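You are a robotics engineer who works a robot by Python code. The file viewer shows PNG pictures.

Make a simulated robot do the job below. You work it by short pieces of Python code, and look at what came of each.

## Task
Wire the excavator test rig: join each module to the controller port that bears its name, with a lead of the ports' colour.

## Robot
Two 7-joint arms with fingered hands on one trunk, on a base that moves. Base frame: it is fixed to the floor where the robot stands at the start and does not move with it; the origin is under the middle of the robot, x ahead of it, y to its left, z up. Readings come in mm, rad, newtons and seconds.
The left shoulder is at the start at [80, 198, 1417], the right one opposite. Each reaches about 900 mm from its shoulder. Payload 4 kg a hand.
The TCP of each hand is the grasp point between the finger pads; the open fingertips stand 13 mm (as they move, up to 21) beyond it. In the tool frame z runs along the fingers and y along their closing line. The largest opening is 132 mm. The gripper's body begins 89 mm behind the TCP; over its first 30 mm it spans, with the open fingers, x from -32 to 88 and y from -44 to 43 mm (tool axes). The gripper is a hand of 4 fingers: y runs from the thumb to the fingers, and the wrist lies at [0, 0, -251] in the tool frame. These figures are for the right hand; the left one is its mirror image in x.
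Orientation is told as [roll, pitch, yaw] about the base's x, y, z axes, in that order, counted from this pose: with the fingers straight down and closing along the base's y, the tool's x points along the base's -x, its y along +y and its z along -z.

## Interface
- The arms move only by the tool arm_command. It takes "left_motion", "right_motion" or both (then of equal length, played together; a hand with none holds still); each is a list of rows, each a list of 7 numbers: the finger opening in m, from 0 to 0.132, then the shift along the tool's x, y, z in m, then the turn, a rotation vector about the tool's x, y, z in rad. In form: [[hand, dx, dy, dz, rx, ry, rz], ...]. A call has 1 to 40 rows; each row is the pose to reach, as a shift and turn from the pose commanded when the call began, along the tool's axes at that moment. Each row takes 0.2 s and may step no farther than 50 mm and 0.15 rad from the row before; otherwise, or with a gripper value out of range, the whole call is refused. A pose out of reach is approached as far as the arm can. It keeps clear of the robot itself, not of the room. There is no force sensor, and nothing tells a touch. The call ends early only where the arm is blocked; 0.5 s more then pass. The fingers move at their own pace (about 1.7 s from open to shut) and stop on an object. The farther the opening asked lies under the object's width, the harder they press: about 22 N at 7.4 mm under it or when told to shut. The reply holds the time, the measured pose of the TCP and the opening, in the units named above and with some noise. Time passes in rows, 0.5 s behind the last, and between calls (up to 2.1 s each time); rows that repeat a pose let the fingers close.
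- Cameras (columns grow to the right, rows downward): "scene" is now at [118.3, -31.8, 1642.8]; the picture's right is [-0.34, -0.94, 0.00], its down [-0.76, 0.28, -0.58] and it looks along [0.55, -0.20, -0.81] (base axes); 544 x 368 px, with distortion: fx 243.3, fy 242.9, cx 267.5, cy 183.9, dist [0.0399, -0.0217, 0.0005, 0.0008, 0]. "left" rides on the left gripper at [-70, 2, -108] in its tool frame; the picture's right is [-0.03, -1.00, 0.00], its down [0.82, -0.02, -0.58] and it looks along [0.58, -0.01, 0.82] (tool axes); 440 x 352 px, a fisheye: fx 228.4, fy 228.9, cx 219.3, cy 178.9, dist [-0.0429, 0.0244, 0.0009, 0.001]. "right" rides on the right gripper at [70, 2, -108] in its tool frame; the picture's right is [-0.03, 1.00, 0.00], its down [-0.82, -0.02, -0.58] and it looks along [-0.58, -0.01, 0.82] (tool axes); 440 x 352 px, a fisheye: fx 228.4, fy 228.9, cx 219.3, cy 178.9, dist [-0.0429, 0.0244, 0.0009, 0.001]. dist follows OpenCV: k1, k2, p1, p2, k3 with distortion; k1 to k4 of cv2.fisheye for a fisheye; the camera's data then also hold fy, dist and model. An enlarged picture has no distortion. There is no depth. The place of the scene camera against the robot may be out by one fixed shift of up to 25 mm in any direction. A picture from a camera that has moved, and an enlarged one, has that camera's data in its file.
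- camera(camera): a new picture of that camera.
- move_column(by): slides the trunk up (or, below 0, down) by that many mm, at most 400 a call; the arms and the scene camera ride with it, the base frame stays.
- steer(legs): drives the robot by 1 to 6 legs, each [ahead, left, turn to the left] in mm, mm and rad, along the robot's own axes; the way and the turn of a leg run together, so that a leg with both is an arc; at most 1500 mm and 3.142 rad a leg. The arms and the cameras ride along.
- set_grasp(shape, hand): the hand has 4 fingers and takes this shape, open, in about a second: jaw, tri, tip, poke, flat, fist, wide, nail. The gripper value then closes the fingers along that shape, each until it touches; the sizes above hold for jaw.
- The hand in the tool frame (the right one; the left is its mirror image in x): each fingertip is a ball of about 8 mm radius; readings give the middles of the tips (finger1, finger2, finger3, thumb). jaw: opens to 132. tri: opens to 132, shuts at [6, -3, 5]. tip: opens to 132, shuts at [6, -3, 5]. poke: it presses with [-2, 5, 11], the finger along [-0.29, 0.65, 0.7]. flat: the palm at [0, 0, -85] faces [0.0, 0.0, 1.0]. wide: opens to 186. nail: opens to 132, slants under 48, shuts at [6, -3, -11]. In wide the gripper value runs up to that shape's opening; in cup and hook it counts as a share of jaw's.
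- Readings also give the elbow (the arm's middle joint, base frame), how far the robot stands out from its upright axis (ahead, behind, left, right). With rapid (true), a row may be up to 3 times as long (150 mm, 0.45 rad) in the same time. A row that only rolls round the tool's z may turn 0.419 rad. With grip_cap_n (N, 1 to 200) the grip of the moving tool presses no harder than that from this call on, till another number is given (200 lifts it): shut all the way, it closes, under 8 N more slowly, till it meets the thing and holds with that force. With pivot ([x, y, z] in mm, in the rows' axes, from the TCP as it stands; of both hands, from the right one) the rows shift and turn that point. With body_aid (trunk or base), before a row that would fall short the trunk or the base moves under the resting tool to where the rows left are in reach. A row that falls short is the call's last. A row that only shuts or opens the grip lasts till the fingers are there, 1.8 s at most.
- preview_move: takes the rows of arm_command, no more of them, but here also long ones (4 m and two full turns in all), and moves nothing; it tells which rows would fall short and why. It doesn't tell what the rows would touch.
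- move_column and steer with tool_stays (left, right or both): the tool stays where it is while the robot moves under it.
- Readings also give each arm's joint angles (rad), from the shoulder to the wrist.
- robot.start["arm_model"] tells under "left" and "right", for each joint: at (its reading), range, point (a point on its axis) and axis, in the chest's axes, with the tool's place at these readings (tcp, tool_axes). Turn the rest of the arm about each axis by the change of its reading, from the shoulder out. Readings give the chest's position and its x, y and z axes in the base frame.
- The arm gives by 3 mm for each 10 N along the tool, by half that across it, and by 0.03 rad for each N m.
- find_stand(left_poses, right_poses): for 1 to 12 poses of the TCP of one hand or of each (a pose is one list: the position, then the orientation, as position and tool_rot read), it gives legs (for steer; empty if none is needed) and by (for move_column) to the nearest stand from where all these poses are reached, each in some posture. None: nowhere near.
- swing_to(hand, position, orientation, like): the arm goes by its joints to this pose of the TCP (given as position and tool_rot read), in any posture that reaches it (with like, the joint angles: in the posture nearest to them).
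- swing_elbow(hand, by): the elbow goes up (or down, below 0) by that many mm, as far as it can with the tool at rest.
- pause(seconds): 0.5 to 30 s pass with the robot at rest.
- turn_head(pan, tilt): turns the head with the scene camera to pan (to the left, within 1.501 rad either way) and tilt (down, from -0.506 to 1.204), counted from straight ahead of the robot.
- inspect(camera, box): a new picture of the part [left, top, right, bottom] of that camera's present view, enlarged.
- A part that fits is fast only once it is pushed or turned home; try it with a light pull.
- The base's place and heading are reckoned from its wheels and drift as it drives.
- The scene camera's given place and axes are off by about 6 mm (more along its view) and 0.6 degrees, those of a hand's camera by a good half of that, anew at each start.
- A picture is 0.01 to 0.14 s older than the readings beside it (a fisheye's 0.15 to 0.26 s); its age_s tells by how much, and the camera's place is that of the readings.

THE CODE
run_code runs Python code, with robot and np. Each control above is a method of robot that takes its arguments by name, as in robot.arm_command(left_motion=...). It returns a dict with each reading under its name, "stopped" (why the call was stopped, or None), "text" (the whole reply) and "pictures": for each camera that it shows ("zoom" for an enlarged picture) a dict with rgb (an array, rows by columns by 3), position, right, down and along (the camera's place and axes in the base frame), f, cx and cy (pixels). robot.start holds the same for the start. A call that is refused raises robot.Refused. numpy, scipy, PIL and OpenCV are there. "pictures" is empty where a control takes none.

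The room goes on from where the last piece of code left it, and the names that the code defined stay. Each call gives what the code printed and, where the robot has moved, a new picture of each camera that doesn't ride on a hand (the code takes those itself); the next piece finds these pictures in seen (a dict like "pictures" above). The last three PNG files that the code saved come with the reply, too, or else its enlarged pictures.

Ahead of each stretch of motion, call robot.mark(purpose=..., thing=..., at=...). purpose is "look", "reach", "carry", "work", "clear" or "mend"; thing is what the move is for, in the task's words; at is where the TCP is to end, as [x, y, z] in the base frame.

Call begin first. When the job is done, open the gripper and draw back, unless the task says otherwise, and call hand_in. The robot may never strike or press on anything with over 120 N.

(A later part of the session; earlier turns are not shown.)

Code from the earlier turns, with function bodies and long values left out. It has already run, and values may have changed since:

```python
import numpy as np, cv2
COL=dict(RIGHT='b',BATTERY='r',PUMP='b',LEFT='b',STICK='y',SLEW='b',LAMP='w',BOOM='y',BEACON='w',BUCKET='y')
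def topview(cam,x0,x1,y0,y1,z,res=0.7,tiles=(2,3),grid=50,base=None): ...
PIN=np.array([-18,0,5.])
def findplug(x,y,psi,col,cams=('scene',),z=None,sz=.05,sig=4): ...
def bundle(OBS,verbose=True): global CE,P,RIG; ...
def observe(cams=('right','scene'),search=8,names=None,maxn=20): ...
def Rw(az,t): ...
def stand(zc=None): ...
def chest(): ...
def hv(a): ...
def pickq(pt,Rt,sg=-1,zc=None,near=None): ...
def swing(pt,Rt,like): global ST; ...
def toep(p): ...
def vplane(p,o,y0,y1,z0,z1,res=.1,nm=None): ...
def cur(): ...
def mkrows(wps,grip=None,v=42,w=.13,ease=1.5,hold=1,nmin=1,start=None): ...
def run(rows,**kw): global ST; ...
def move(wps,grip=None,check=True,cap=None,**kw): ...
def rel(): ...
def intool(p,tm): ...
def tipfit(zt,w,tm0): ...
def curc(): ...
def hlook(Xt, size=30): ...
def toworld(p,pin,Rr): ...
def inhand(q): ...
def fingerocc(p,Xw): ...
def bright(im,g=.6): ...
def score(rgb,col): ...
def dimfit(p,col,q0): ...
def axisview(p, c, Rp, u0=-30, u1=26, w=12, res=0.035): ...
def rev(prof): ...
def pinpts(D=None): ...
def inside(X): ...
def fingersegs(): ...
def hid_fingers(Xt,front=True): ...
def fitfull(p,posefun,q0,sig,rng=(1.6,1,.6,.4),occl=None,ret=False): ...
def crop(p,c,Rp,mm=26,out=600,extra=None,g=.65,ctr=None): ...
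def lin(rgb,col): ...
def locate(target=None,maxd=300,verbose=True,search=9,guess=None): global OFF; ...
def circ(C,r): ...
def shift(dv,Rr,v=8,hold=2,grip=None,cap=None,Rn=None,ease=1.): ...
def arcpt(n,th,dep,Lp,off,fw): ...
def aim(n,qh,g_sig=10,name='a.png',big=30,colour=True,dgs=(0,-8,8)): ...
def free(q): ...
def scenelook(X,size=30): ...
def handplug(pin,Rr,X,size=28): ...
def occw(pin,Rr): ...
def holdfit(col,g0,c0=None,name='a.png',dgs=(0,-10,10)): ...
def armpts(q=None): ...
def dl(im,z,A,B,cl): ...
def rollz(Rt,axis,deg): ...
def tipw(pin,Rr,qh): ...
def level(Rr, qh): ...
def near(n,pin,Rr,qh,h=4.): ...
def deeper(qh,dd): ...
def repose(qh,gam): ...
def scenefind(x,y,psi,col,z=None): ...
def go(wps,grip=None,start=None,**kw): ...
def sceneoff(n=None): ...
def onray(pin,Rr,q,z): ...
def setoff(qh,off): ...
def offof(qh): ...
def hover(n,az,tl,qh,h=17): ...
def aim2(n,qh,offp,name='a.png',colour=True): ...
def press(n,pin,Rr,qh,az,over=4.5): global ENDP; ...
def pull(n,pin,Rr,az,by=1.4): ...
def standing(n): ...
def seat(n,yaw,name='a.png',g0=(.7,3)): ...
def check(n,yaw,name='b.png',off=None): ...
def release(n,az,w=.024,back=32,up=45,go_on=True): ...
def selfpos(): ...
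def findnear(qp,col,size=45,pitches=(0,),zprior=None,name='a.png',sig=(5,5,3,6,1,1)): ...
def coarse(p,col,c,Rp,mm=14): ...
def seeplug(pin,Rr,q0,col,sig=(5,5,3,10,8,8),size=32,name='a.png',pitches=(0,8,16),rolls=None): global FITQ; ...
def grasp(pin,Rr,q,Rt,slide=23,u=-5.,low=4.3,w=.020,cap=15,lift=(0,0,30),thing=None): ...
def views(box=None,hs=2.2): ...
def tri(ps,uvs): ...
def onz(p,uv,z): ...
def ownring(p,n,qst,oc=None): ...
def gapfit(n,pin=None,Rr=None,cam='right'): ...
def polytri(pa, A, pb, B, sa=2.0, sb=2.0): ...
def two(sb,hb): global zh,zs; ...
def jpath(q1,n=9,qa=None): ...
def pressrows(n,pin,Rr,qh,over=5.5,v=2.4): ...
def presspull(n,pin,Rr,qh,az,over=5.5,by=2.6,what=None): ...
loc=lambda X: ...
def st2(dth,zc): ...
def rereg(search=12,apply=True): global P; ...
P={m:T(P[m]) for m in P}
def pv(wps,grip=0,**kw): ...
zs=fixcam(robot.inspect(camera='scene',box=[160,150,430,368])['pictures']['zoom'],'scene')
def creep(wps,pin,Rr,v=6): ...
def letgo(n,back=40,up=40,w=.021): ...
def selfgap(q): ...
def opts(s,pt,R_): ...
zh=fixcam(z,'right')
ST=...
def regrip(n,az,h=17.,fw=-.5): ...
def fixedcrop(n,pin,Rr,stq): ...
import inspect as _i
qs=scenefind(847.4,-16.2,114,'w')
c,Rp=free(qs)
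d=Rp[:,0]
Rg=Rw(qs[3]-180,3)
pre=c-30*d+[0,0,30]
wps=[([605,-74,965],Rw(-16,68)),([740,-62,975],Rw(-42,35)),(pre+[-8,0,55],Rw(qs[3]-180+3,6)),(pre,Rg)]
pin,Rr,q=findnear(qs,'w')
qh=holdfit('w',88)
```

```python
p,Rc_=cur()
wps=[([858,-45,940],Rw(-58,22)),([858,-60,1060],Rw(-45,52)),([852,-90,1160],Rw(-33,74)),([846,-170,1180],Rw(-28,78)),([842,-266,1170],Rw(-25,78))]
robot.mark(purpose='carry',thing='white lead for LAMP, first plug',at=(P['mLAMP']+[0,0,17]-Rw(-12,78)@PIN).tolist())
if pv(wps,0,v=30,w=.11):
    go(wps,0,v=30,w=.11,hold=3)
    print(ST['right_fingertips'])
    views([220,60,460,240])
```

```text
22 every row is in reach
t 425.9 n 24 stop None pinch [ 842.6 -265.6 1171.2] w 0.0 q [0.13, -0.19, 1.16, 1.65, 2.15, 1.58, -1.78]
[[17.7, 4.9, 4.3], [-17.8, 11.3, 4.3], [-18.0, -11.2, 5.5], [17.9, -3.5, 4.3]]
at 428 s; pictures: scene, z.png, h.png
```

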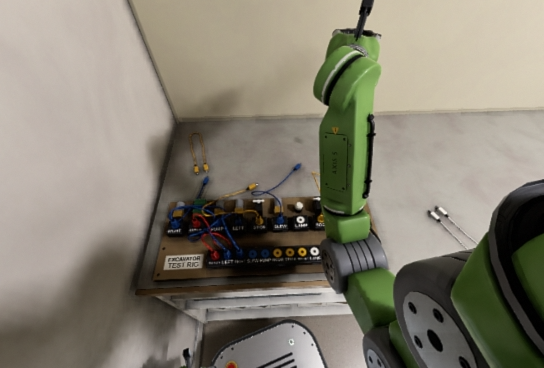

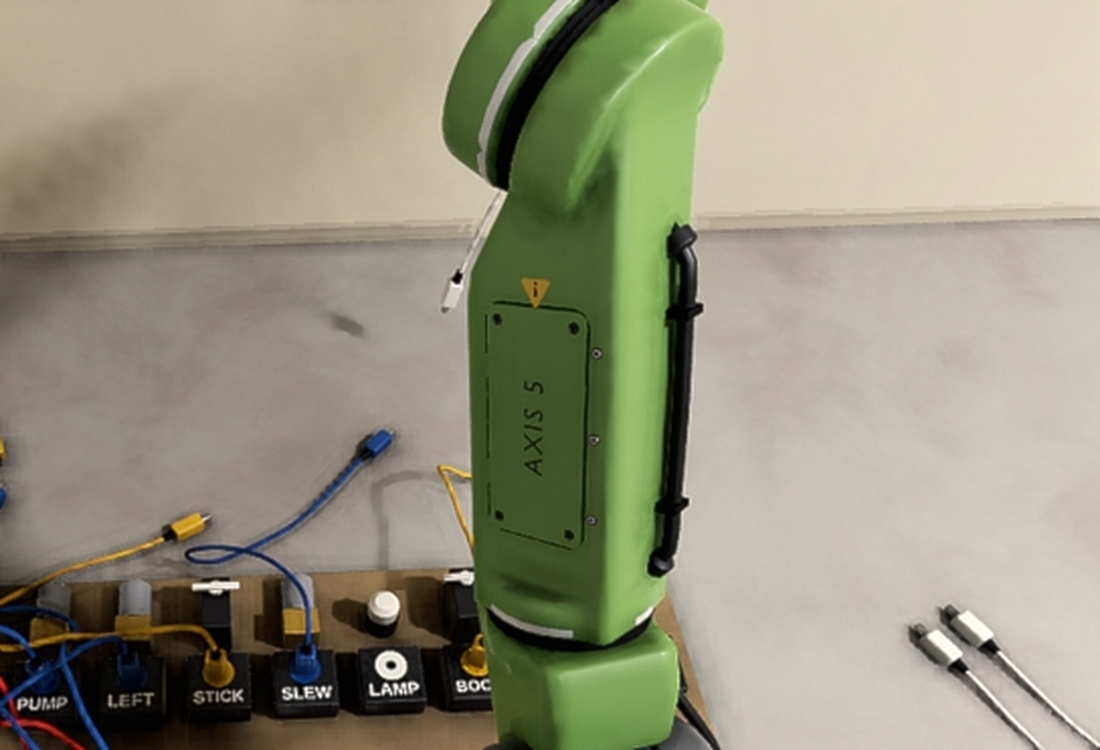

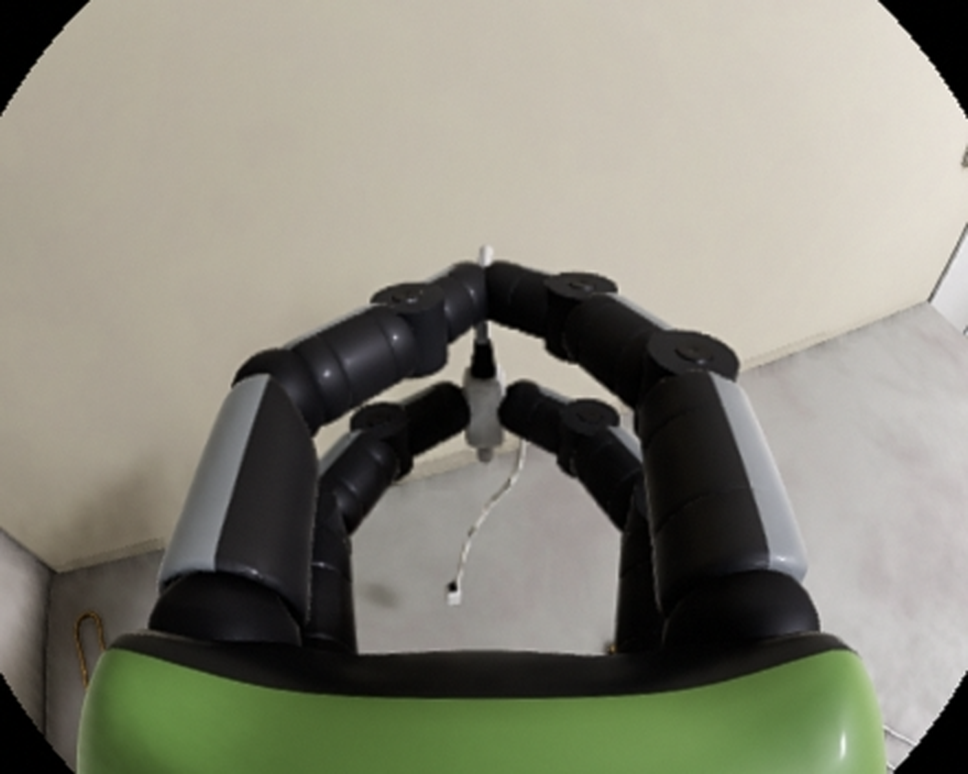

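```python
pin,Rr=curc()
two([290,100,358,146],[170,200,270,300])
print(np.asarray(zs['rgb']).shape,np.asarray(zh['rgb']).shape)
```

```text
(371, 544, 3) (440, 440, 3)
at 429 s; pictures: a.png
```

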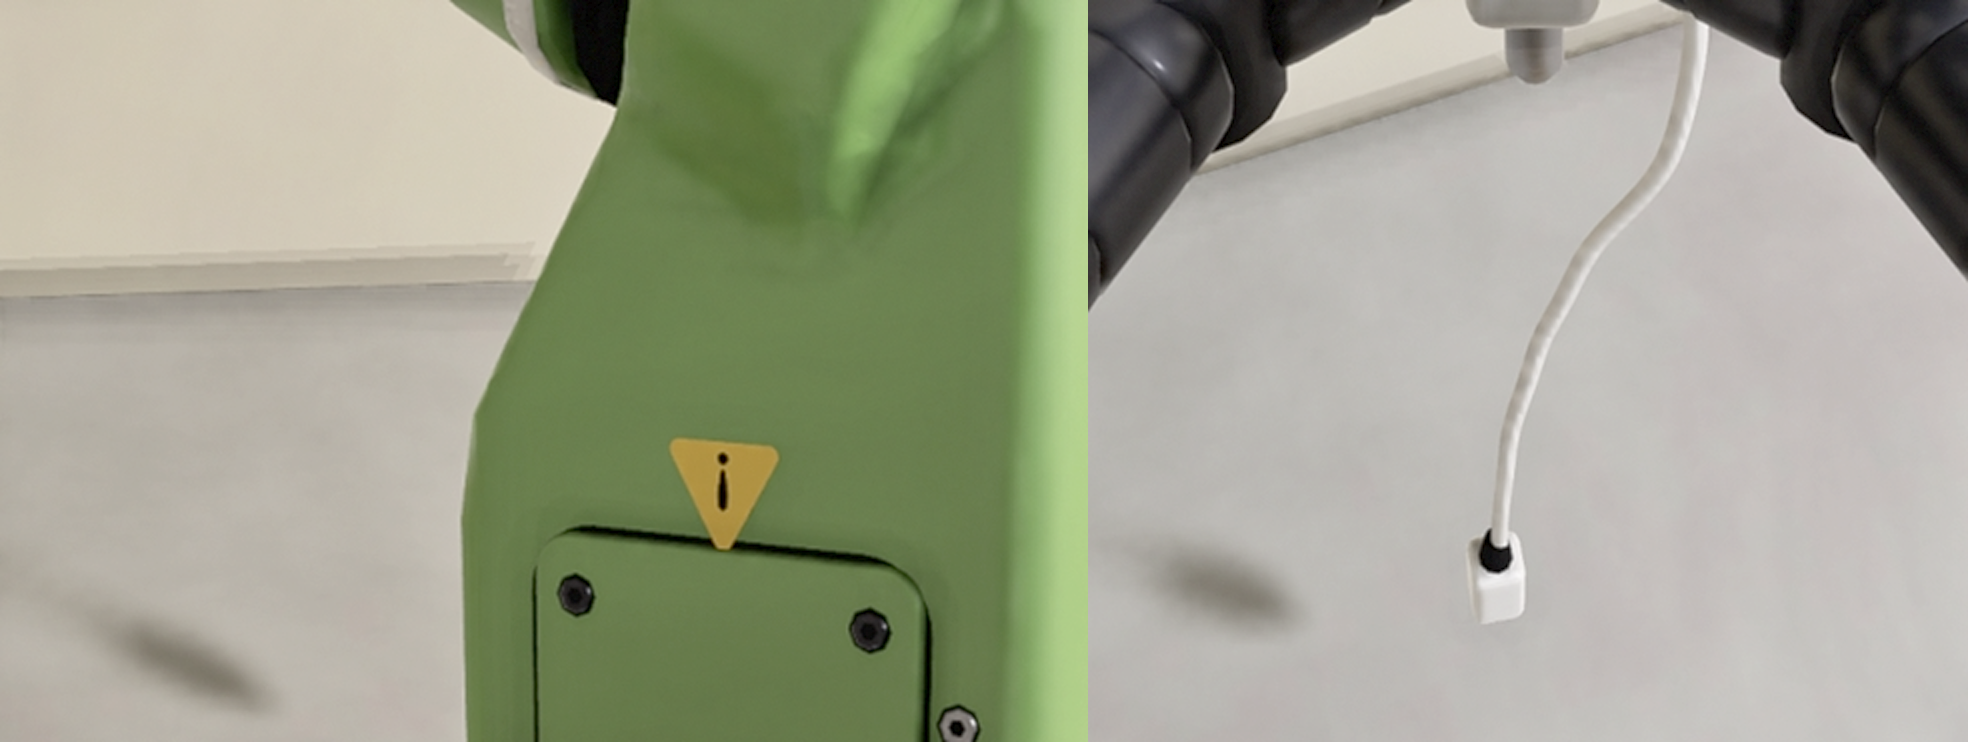

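```python
for z in(850,870,890,910):
    X=onz(zh,[204.5,292.5],z)[0];print(X.round(),'px per 12mm',round(zh['f']*12/np.linalg.norm(X-zh['position']),1))
pin,Rr=curc()
two([290,100,358,146],[170,200,270,300])
```

```text
[ 898. -275.  850.] px per 12mm 22.6
[ 891. -273.  870.] px per 12mm 23.7
[ 885. -271.  890.] px per 12mm 24.9
[ 878. -268.  910.] px per 12mm 26.2
at 429 s; pictures: a.png
```

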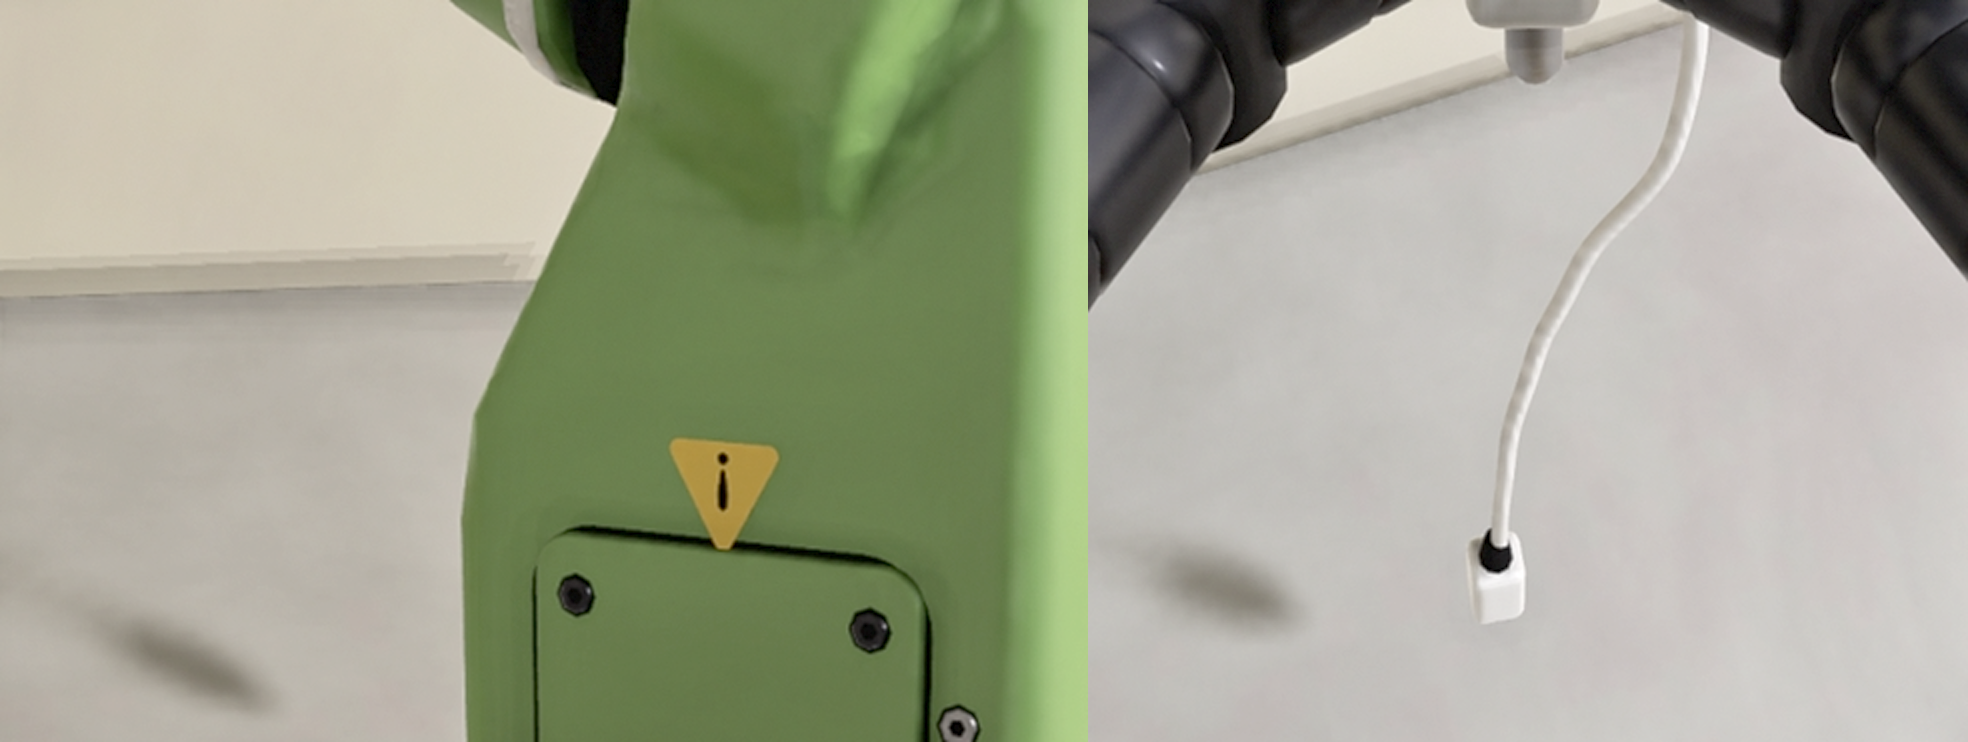

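```python
wps=[([836,-266,1128],Rw(-25,78)),([802,-224,1078],Rw(-25,78)),([755,-172,1020],Rw(-24,78))]
go(wps,0,v=20,w=.08,hold=1)
views([220,90,420,230])
```

```text
t 432.8 n 14 stop None pinch [ 755.1 -172.5 1019.9] w 0.0 q [-0.27, -0.59, 0.84, 1.97, 1.76, 1.43, -1.25]
at 433 s; pictures: scene, z.png, h.png
```

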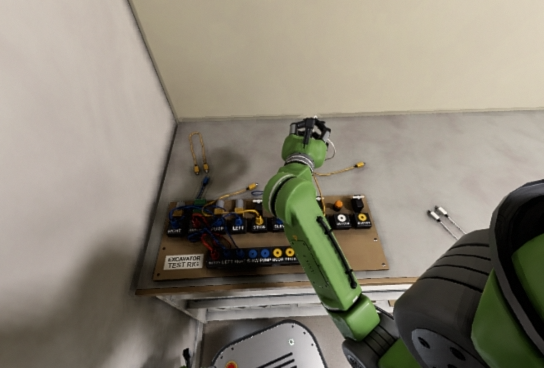

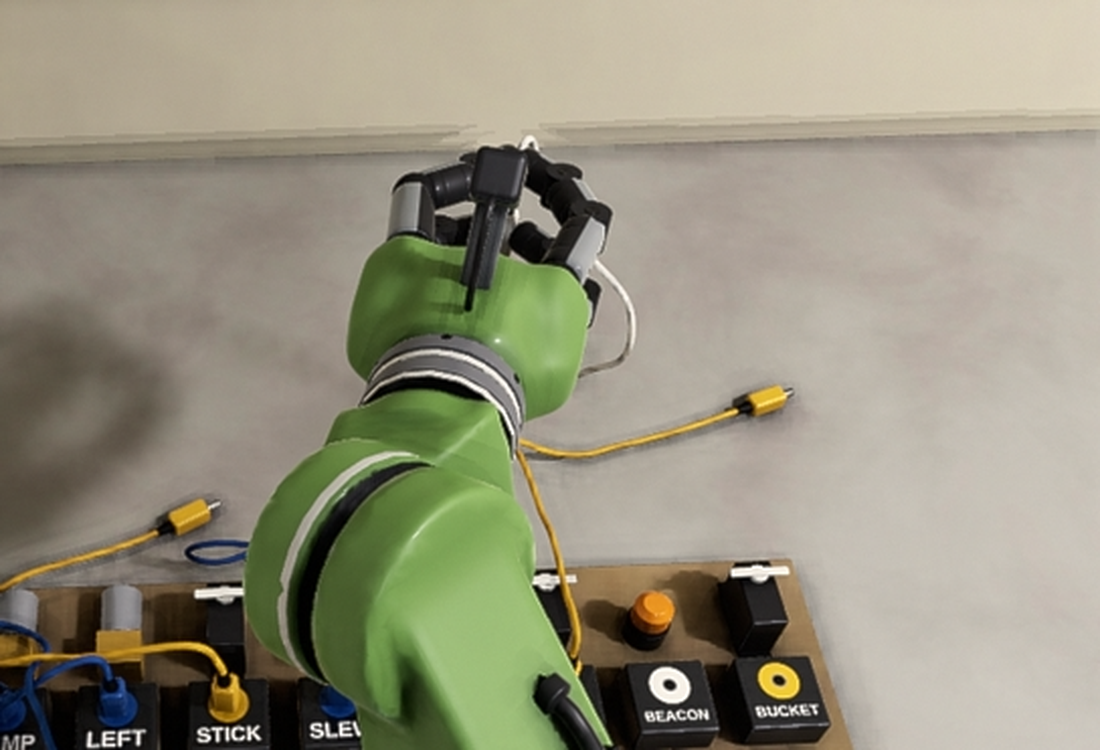

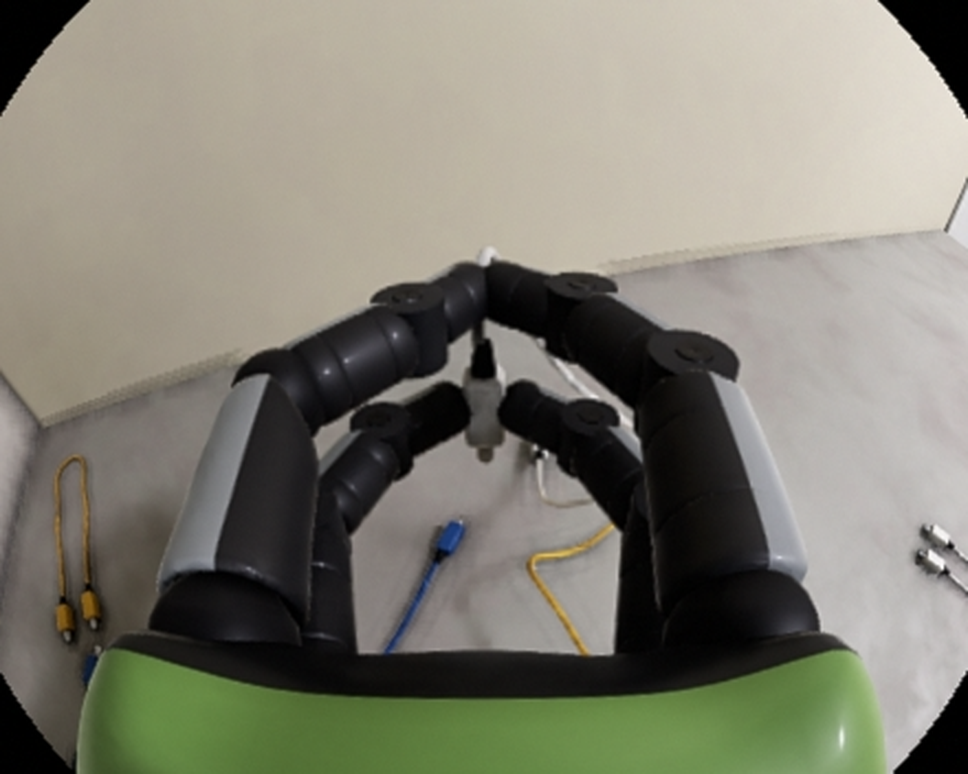

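```python
wps=[([690,-115,975],Rw(-20,78)),([628,-112,930],Rw(-15,78))]
go(wps,0,v=22,w=.08,hold=1)
topview('scene',560,960,-450,50,803,res=.55)[0].save('a.png');views(None)
```

```text
t 435.3 n 11 stop None pinch [ 628.4 -112.   930.7] w 0.0 q [-0.83, -0.91, 0.63, 2.14, 1.36, 1.65, -0.84]
at 435 s; pictures: scene, a.png, h.png
```

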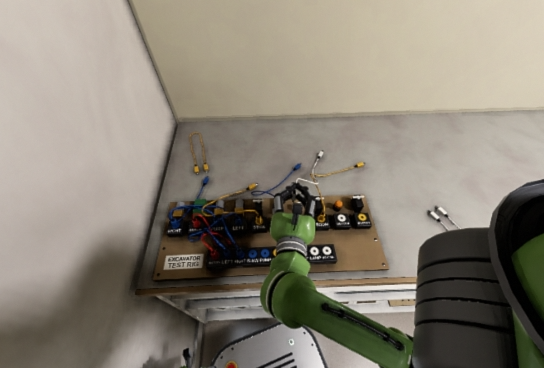

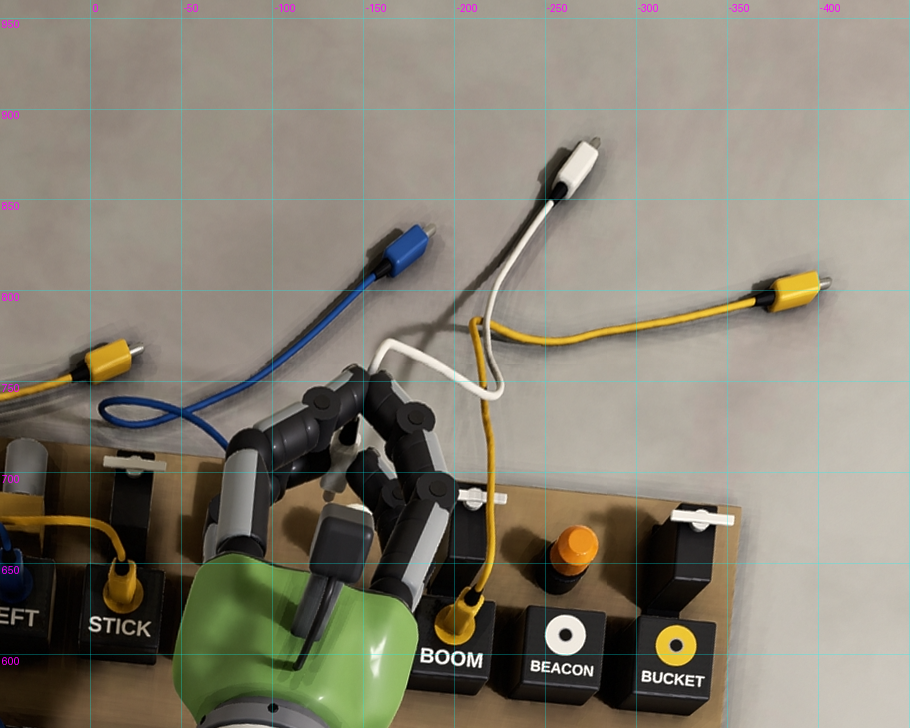

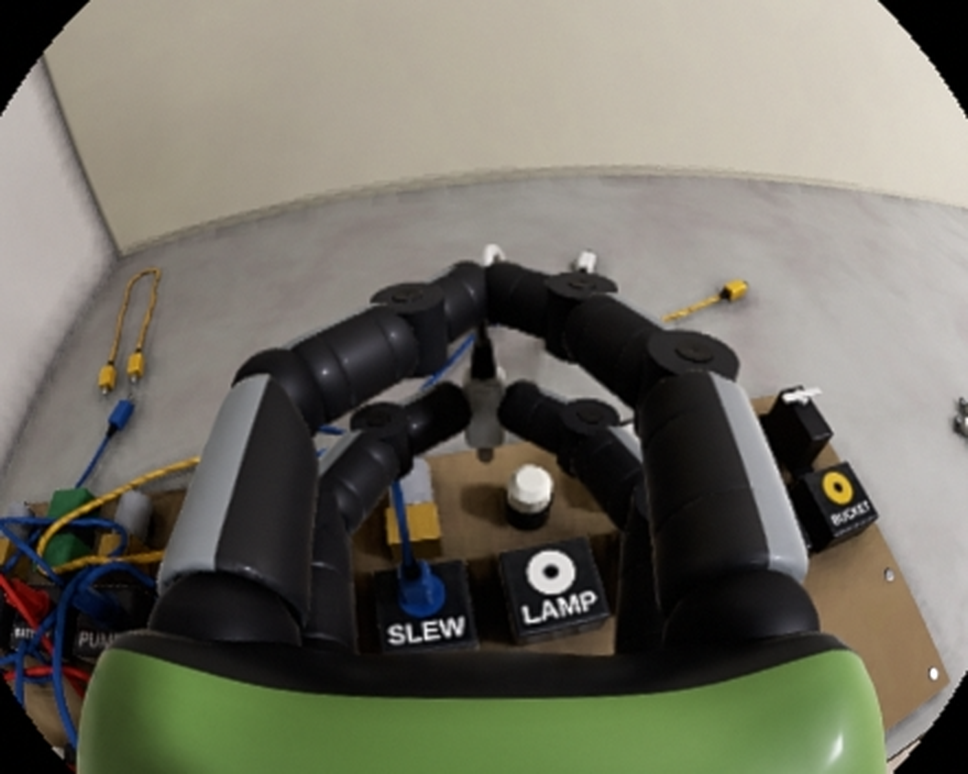

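```python
n='mLAMP';az=-12
tg,Rt=hover(n,az,78,qh)
go([(tg+[4,5,22],Rt),(tg,Rt)],0,v=14,w=.05,hold=2)
pin,Rr,qh=aim2(n,qh,6.1)
views([250,130,370,240],None)
```

```text
t 437.2 n 9 stop None pinch [ 608.2 -133.3  870.3] w 0.0 q [-0.86, -0.97, 0.47, 2.11, 1.34, 1.54, -0.57]
inhand [-21.4   0.1  10.1  89.8   0.1  -0.6] (108, 116) pinch u,off [-3.4 -0.1  5.1] | axis [-0.2   0.03 -0.98] tilt 11.6 tip-port [-5.1  2.9 17.1] pinch-port [-5.5  3.4 40.6] OFF [-3.7  2.1 -1.5]
  blended off 5.8 tip-port [-4.6  2.8 16.5]
at 437 s; pictures: scene, a.png, z.png
```

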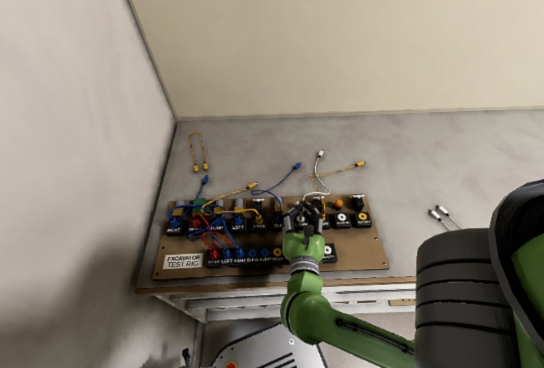

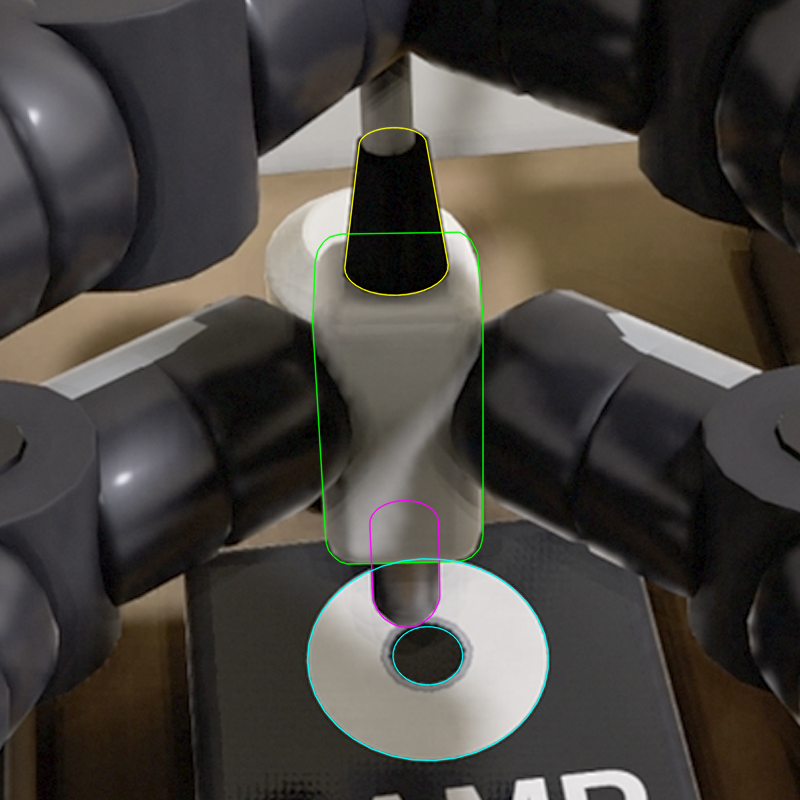

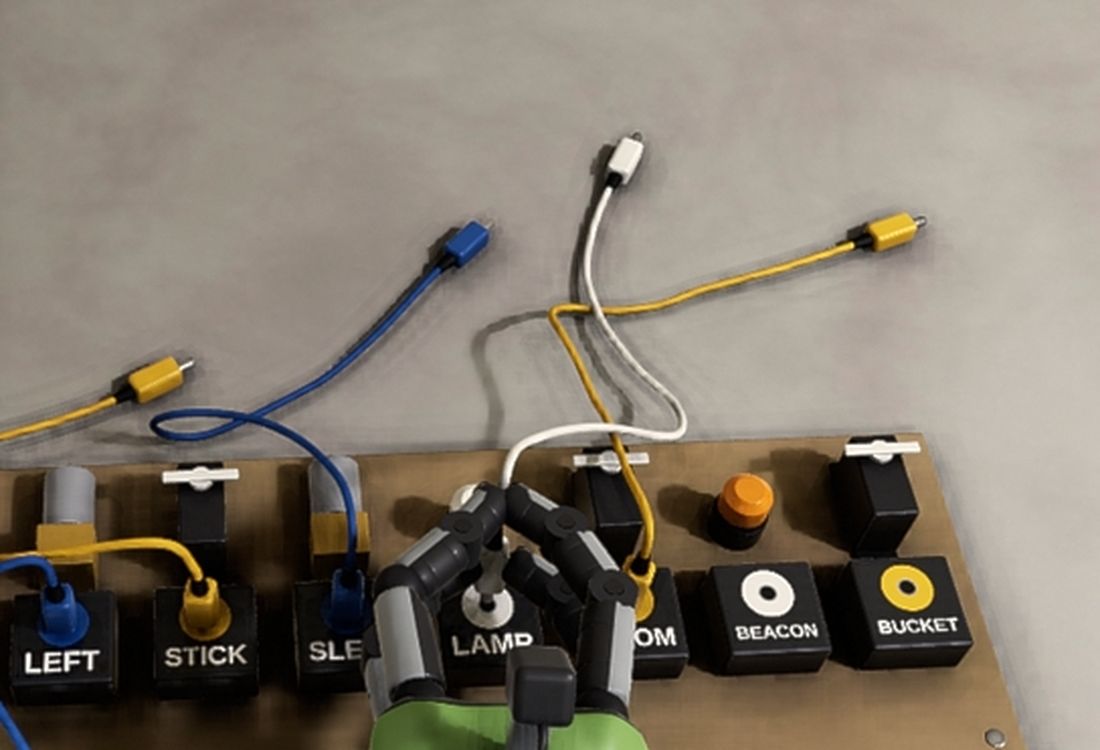

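```python
near(n,pin,Rr,qh)
pin,Rr,qh=aim2(n,qh,5.8,colour=False)
```

```text
t 438.5 n 6 stop None pinch [ 614.6 -136.2  858.9] w 0.0 q [-0.8, -0.95, 0.45, 2.09, 1.37, 1.47, -0.51]
inhand [-21.4   0.   10.3  89.8   0.1  -0.9] (102, 115) pinch u,off [-3.4 -0.1  5.3] | axis [-0.2   0.04 -0.98] tilt 11.6 tip-port [1.1 0.7 5.9] pinch-port [ 0.5  0.9 29.4] OFF [-2.   1.2 -3.7]
  blended off 5.6 tip-port [1.4 0.7 5.5]
at 439 s; pictures: scene, a.png
```

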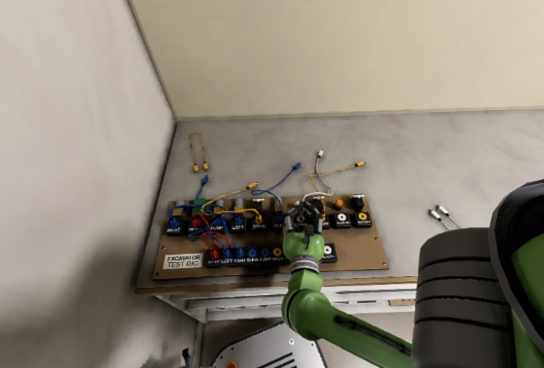

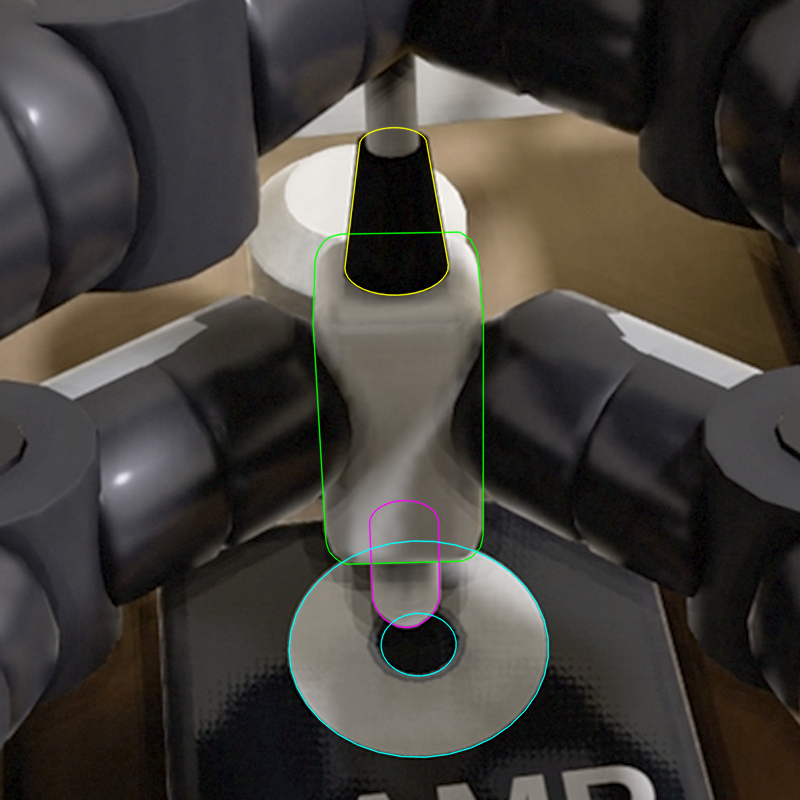

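```python
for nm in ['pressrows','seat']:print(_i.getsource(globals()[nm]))
g,pin,Rr=presspull(n,pin,Rr,qh,az,what='white plug in the LAMP module')
```

```text
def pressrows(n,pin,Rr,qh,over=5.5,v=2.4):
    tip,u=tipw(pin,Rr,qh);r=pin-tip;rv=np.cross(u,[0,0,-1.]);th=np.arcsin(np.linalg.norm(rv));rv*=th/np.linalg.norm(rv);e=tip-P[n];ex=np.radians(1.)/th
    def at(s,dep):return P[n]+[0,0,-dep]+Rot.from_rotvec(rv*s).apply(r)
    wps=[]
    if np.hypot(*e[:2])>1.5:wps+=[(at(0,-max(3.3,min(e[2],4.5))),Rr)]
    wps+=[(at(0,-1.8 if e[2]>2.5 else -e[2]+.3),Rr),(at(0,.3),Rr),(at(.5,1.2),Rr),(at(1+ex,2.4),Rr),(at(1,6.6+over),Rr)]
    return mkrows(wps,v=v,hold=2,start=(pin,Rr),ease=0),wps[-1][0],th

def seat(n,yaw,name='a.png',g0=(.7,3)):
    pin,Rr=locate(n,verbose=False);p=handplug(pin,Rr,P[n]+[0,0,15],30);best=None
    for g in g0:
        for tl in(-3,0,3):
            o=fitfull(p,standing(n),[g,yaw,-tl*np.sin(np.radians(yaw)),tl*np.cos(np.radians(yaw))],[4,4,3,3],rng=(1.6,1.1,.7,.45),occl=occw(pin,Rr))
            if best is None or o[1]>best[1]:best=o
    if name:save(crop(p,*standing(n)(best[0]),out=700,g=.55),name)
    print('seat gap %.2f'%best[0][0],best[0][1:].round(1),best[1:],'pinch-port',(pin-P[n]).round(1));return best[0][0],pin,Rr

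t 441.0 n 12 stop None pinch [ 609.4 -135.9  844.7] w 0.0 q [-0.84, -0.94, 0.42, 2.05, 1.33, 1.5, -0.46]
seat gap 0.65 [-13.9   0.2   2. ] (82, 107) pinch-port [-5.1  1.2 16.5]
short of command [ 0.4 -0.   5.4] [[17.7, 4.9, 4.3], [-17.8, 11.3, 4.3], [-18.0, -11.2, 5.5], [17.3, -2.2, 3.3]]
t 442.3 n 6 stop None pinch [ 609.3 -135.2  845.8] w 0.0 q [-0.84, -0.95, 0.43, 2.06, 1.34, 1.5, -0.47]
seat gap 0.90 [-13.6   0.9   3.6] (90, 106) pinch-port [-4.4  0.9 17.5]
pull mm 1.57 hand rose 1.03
at 442 s; pictures: scene, b.png
```

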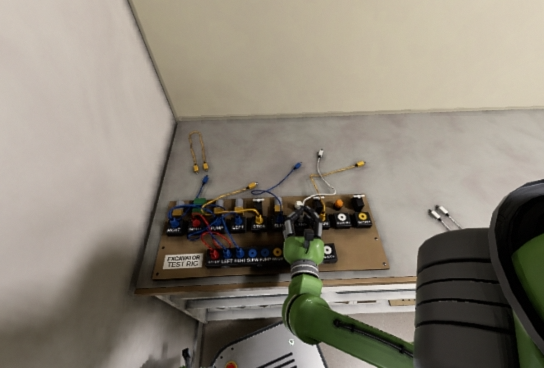

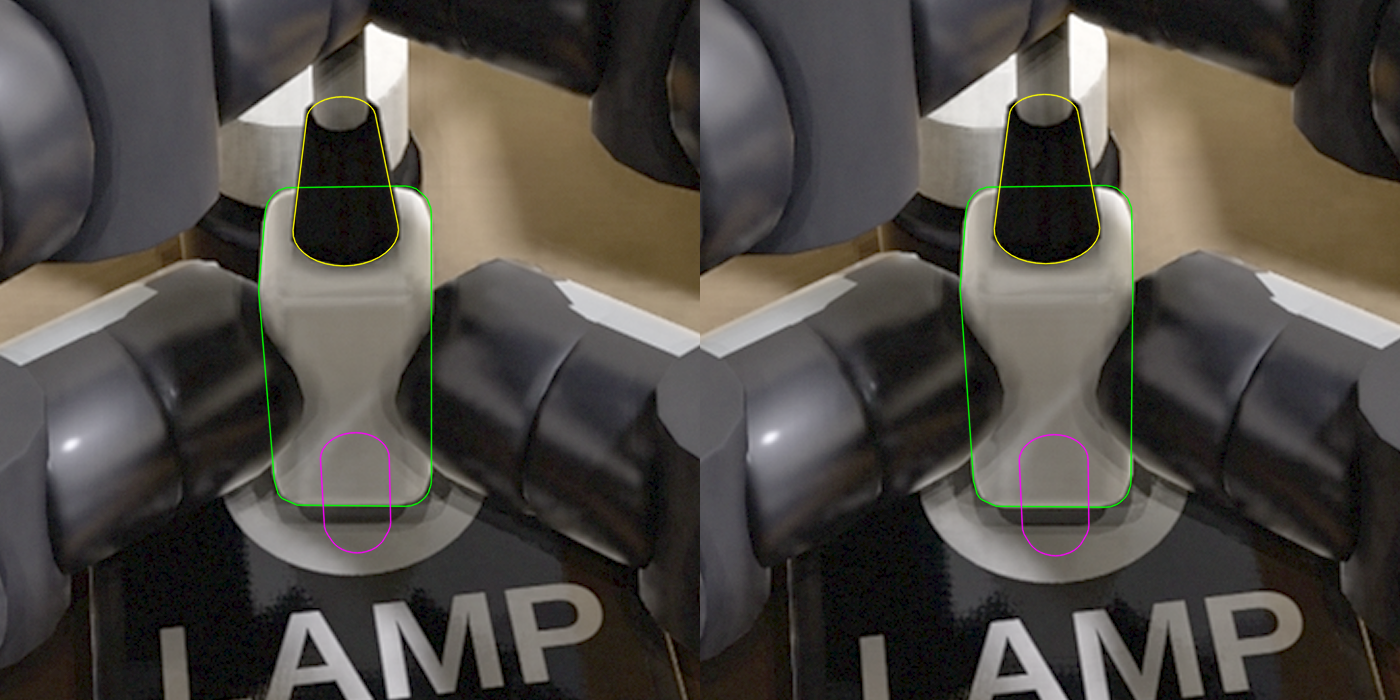

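```python
letgo(n)
qs=scenefind(864,140,185,'y');qs2=scenefind(858,171,185,'y')
c,Rp=free(qs);d=Rp[:,0];pre=c-30*d+[0,0,30]
for t in(8,12,16,20):print(t,opts(stand(),pre,Rw(qs[3]-180,t)),'\n  ',opts(stand(),c-5*d+[0,0,4],Rw(qs[3]-180,t)))
for az in(-25,-35,-45,-55):print(az,opts(stand(),P['mBUCKET']+[0,0,17],Rw(az,78)))
topview('scene',560,1080,-500,280,803,res=.7)[0].save('a.png')
```

```text
t 444.7 n 6 stop None pinch [ 568.8 -127.6  895.9] w 22.0 q [-1.2, -1.03, 0.5, 2.21, 1.1, 2.01, -0.77]
scene plug [863.4 139.5 802.7 189.   -0.    1.4] (138, 156)
scene plug [858.3 171.4 802.7 189.    0.1   1.3] (142, 155)
8 -                                                               -                                                                
   -                                                               -                                                               
12 -                                                               -                                                                
   0.31 [-0.3, 1.0, 0.1, 0.5, 2.5, 1.7, -1.7] y-149,-95            0.45 [-0.3, 1.0, 0.1, 0.5, 0.4, -1.7, 2.5] y-149,-95            
16 0.33 [-0.3, 1.1, -0.1, 0.6, 2.5, 1.7, -1.7] y-148,-94           0.39 [-0.3, 1.1, -0.1, 0.6, 0.4, -1.7, 2.5] y-148,-94            
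   0.36 [-0.3, 0.9, 0.1, 0.7, 2.5, 1.7, -1.7] y-152,-97            0.49 [-0.3, 0.9, 0.1, 0.7, 0.4, -1.7, 2.5] y-152,-97            
20 0.38 [-0.3, 1.0, -0.1, 0.8, 2.5, 1.7, -1.7] y-149,-96           0.53 [-0.3, 0.9, 0.2, 0.6, 0.4, -1.7, 2.5] y-153,-96             
   0.39 [-0.4, 0.8, 0.2, 0.8, 2.5, 1.7, -1.7] y-156,-99            0.51 [-0.4, 0.7, 0.4, 0.6, 0.4, -1.7, 2.5] y-158,-100           
-25 0.15 [0.5, -0.8, -0.1, 2.4, 2.2, 0.3, -0.7] y-139,-88           0.15 [0.5, -0.8, -0.1, 2.4, -0.8, -0.3, 2.5] y-139,-88          
-35 0.22 [-0.0, -0.8, 0.0, 2.3, 1.6, 1.0, -0.4] y-200,-202          0.03 [-0.0, -1.0, 0.4, 2.1, -1.1, -1.0, -3.0] y-201,-202        
-45 0.29 [-0.2, -0.9, 0.3, 2.1, 1.4, 1.5, -0.5] y-226,-239          0.18 [-0.2, -0.9, 0.3, 2.1, -0.9, -1.5, -2.8] y-226,-239        
-55 0.39 [-0.3, -0.6, 0.1, 2.2, 1.2, 1.8, -0.7] y-225,-239          0.32 [-0.3, -0.8, 0.5, 2.0, -0.8, -1.8, -2.7] y-232,-239
at 445 s; pictures: scene, a.png
```

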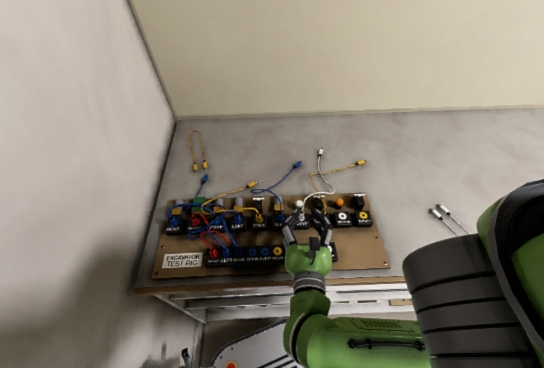

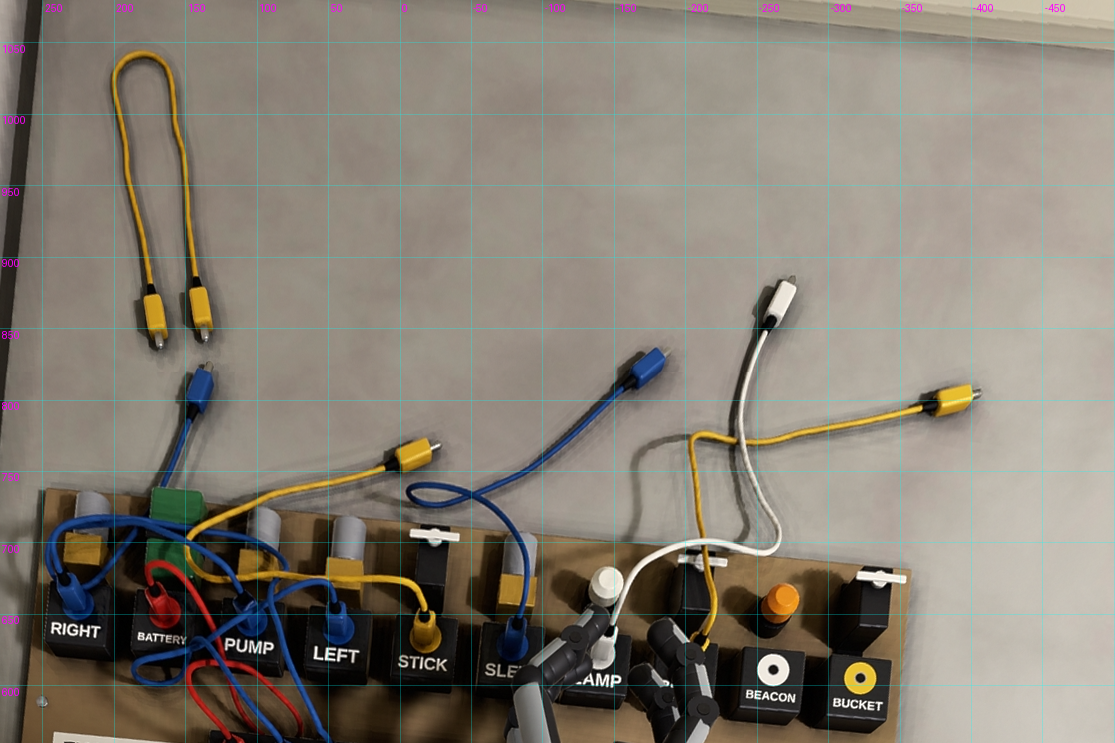

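```python
Rg=Rw(qs[3]-180,16)
wps=[([590,-120,970],Rw(-9,68)),([740,10,985],Rw(1,42)),(pre+[-22,-14,55],Rw(8,22)),(pre,Rg)]
if pv(wps,.02):
    robot.mark(purpose='reach',thing='yellow lead for BUCKET, first plug',at=(c-5*d+[0,0,4]-Rg@PIN).tolist())
    go(wps,.020,hold=2)
    pin,Rr,q=findnear(qs,'y');print(q.round(1),pin.round(1),(q[:3]-qs[:3]).round(1))
    views(None)
```

```text
16 every row is in reach
t 448.6 n 17 stop None pinch [896.1 142.7 832.4] w 19.6 q [-0.33, 1.04, 0.18, 0.4, 2.54, 1.63, -1.66]
plug [862.1 137.6 806.3 188.7   2.2  -0.9] (124, 154)
height over plug: by size 28.1, by reading 29.1
[861.7 137.5 805.6 188.7   2.2  -0.9] [897.  145.9 834.3] [-1.7 -2.   2.9]
at 449 s; pictures: scene, a.png, h.png
```

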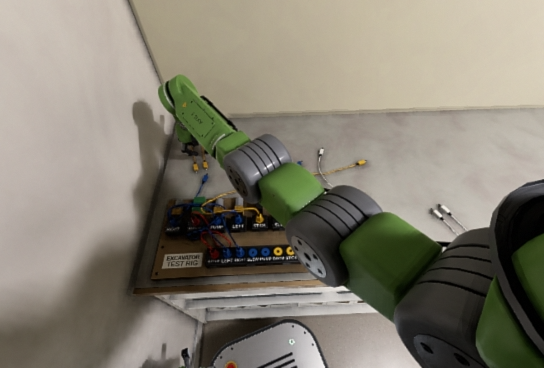

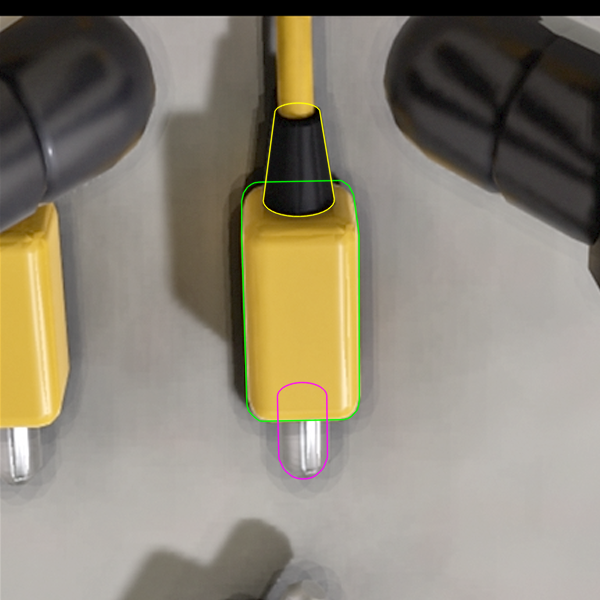

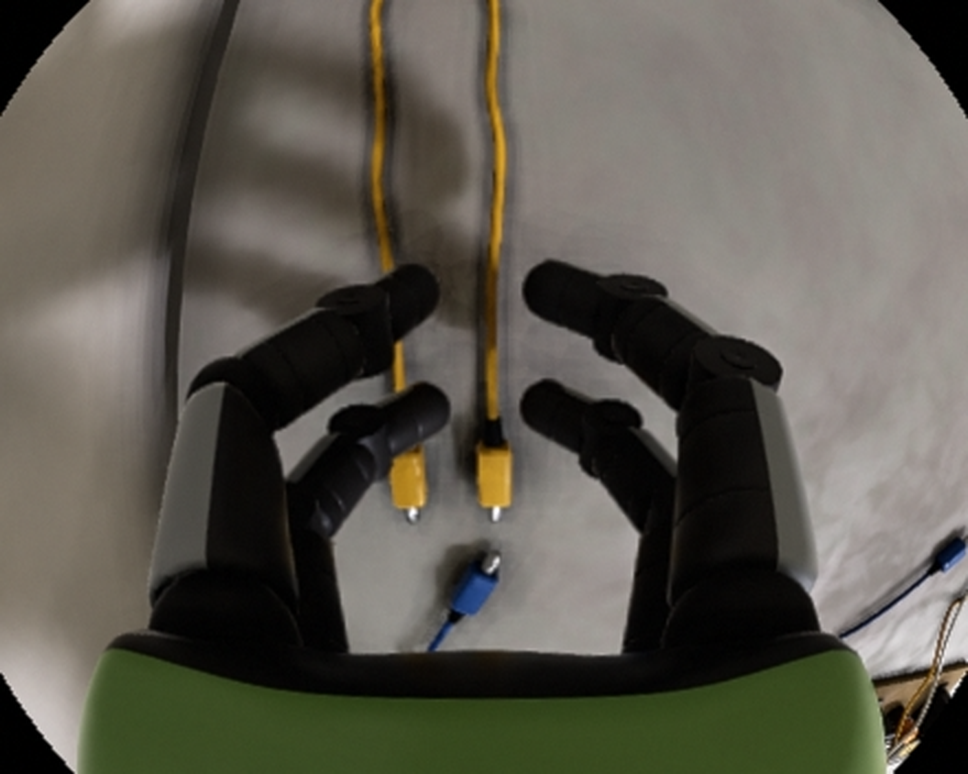

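```python
q[4]=0
tg=grasp(pin,Rr,q,Rw(q[3]-180,14),slide=23,thing='yellow lead for BUCKET, first plug')
qh=holdfit('y',77)
views(None)
```

```text
t 452.0 n 9 stop None pinch [863.7 136.1 808.9] w 2.4 q [-0.34, 0.82, 0.35, 0.51, 2.51, 1.74, -1.71]
short [-2.   1.   0.9] [[18.0, 4.7, 4.0], [-17.9, 12.8, 5.1], [-17.9, -10.2, 3.8], [17.2, -4.8, 4.2]]
t 454.1 n 6 stop None pinch [865.7 135.8 837.4] w 2.4 q [-0.34, 0.8, 0.43, 0.52, 2.47, 1.83, -1.75]
[[18.0, 4.7, 4.0], [-16.9, 12.2, 4.6], [-17.9, -10.2, 3.8], [17.2, -4.8, 4.2]]
inhand [-24.3   1.1  10.6  92.1  -0.8  -3. ] (75, 114) pinch u,off [-6.1 -1.5  5.7]
at 454 s; pictures: scene, a.png, h.png
```

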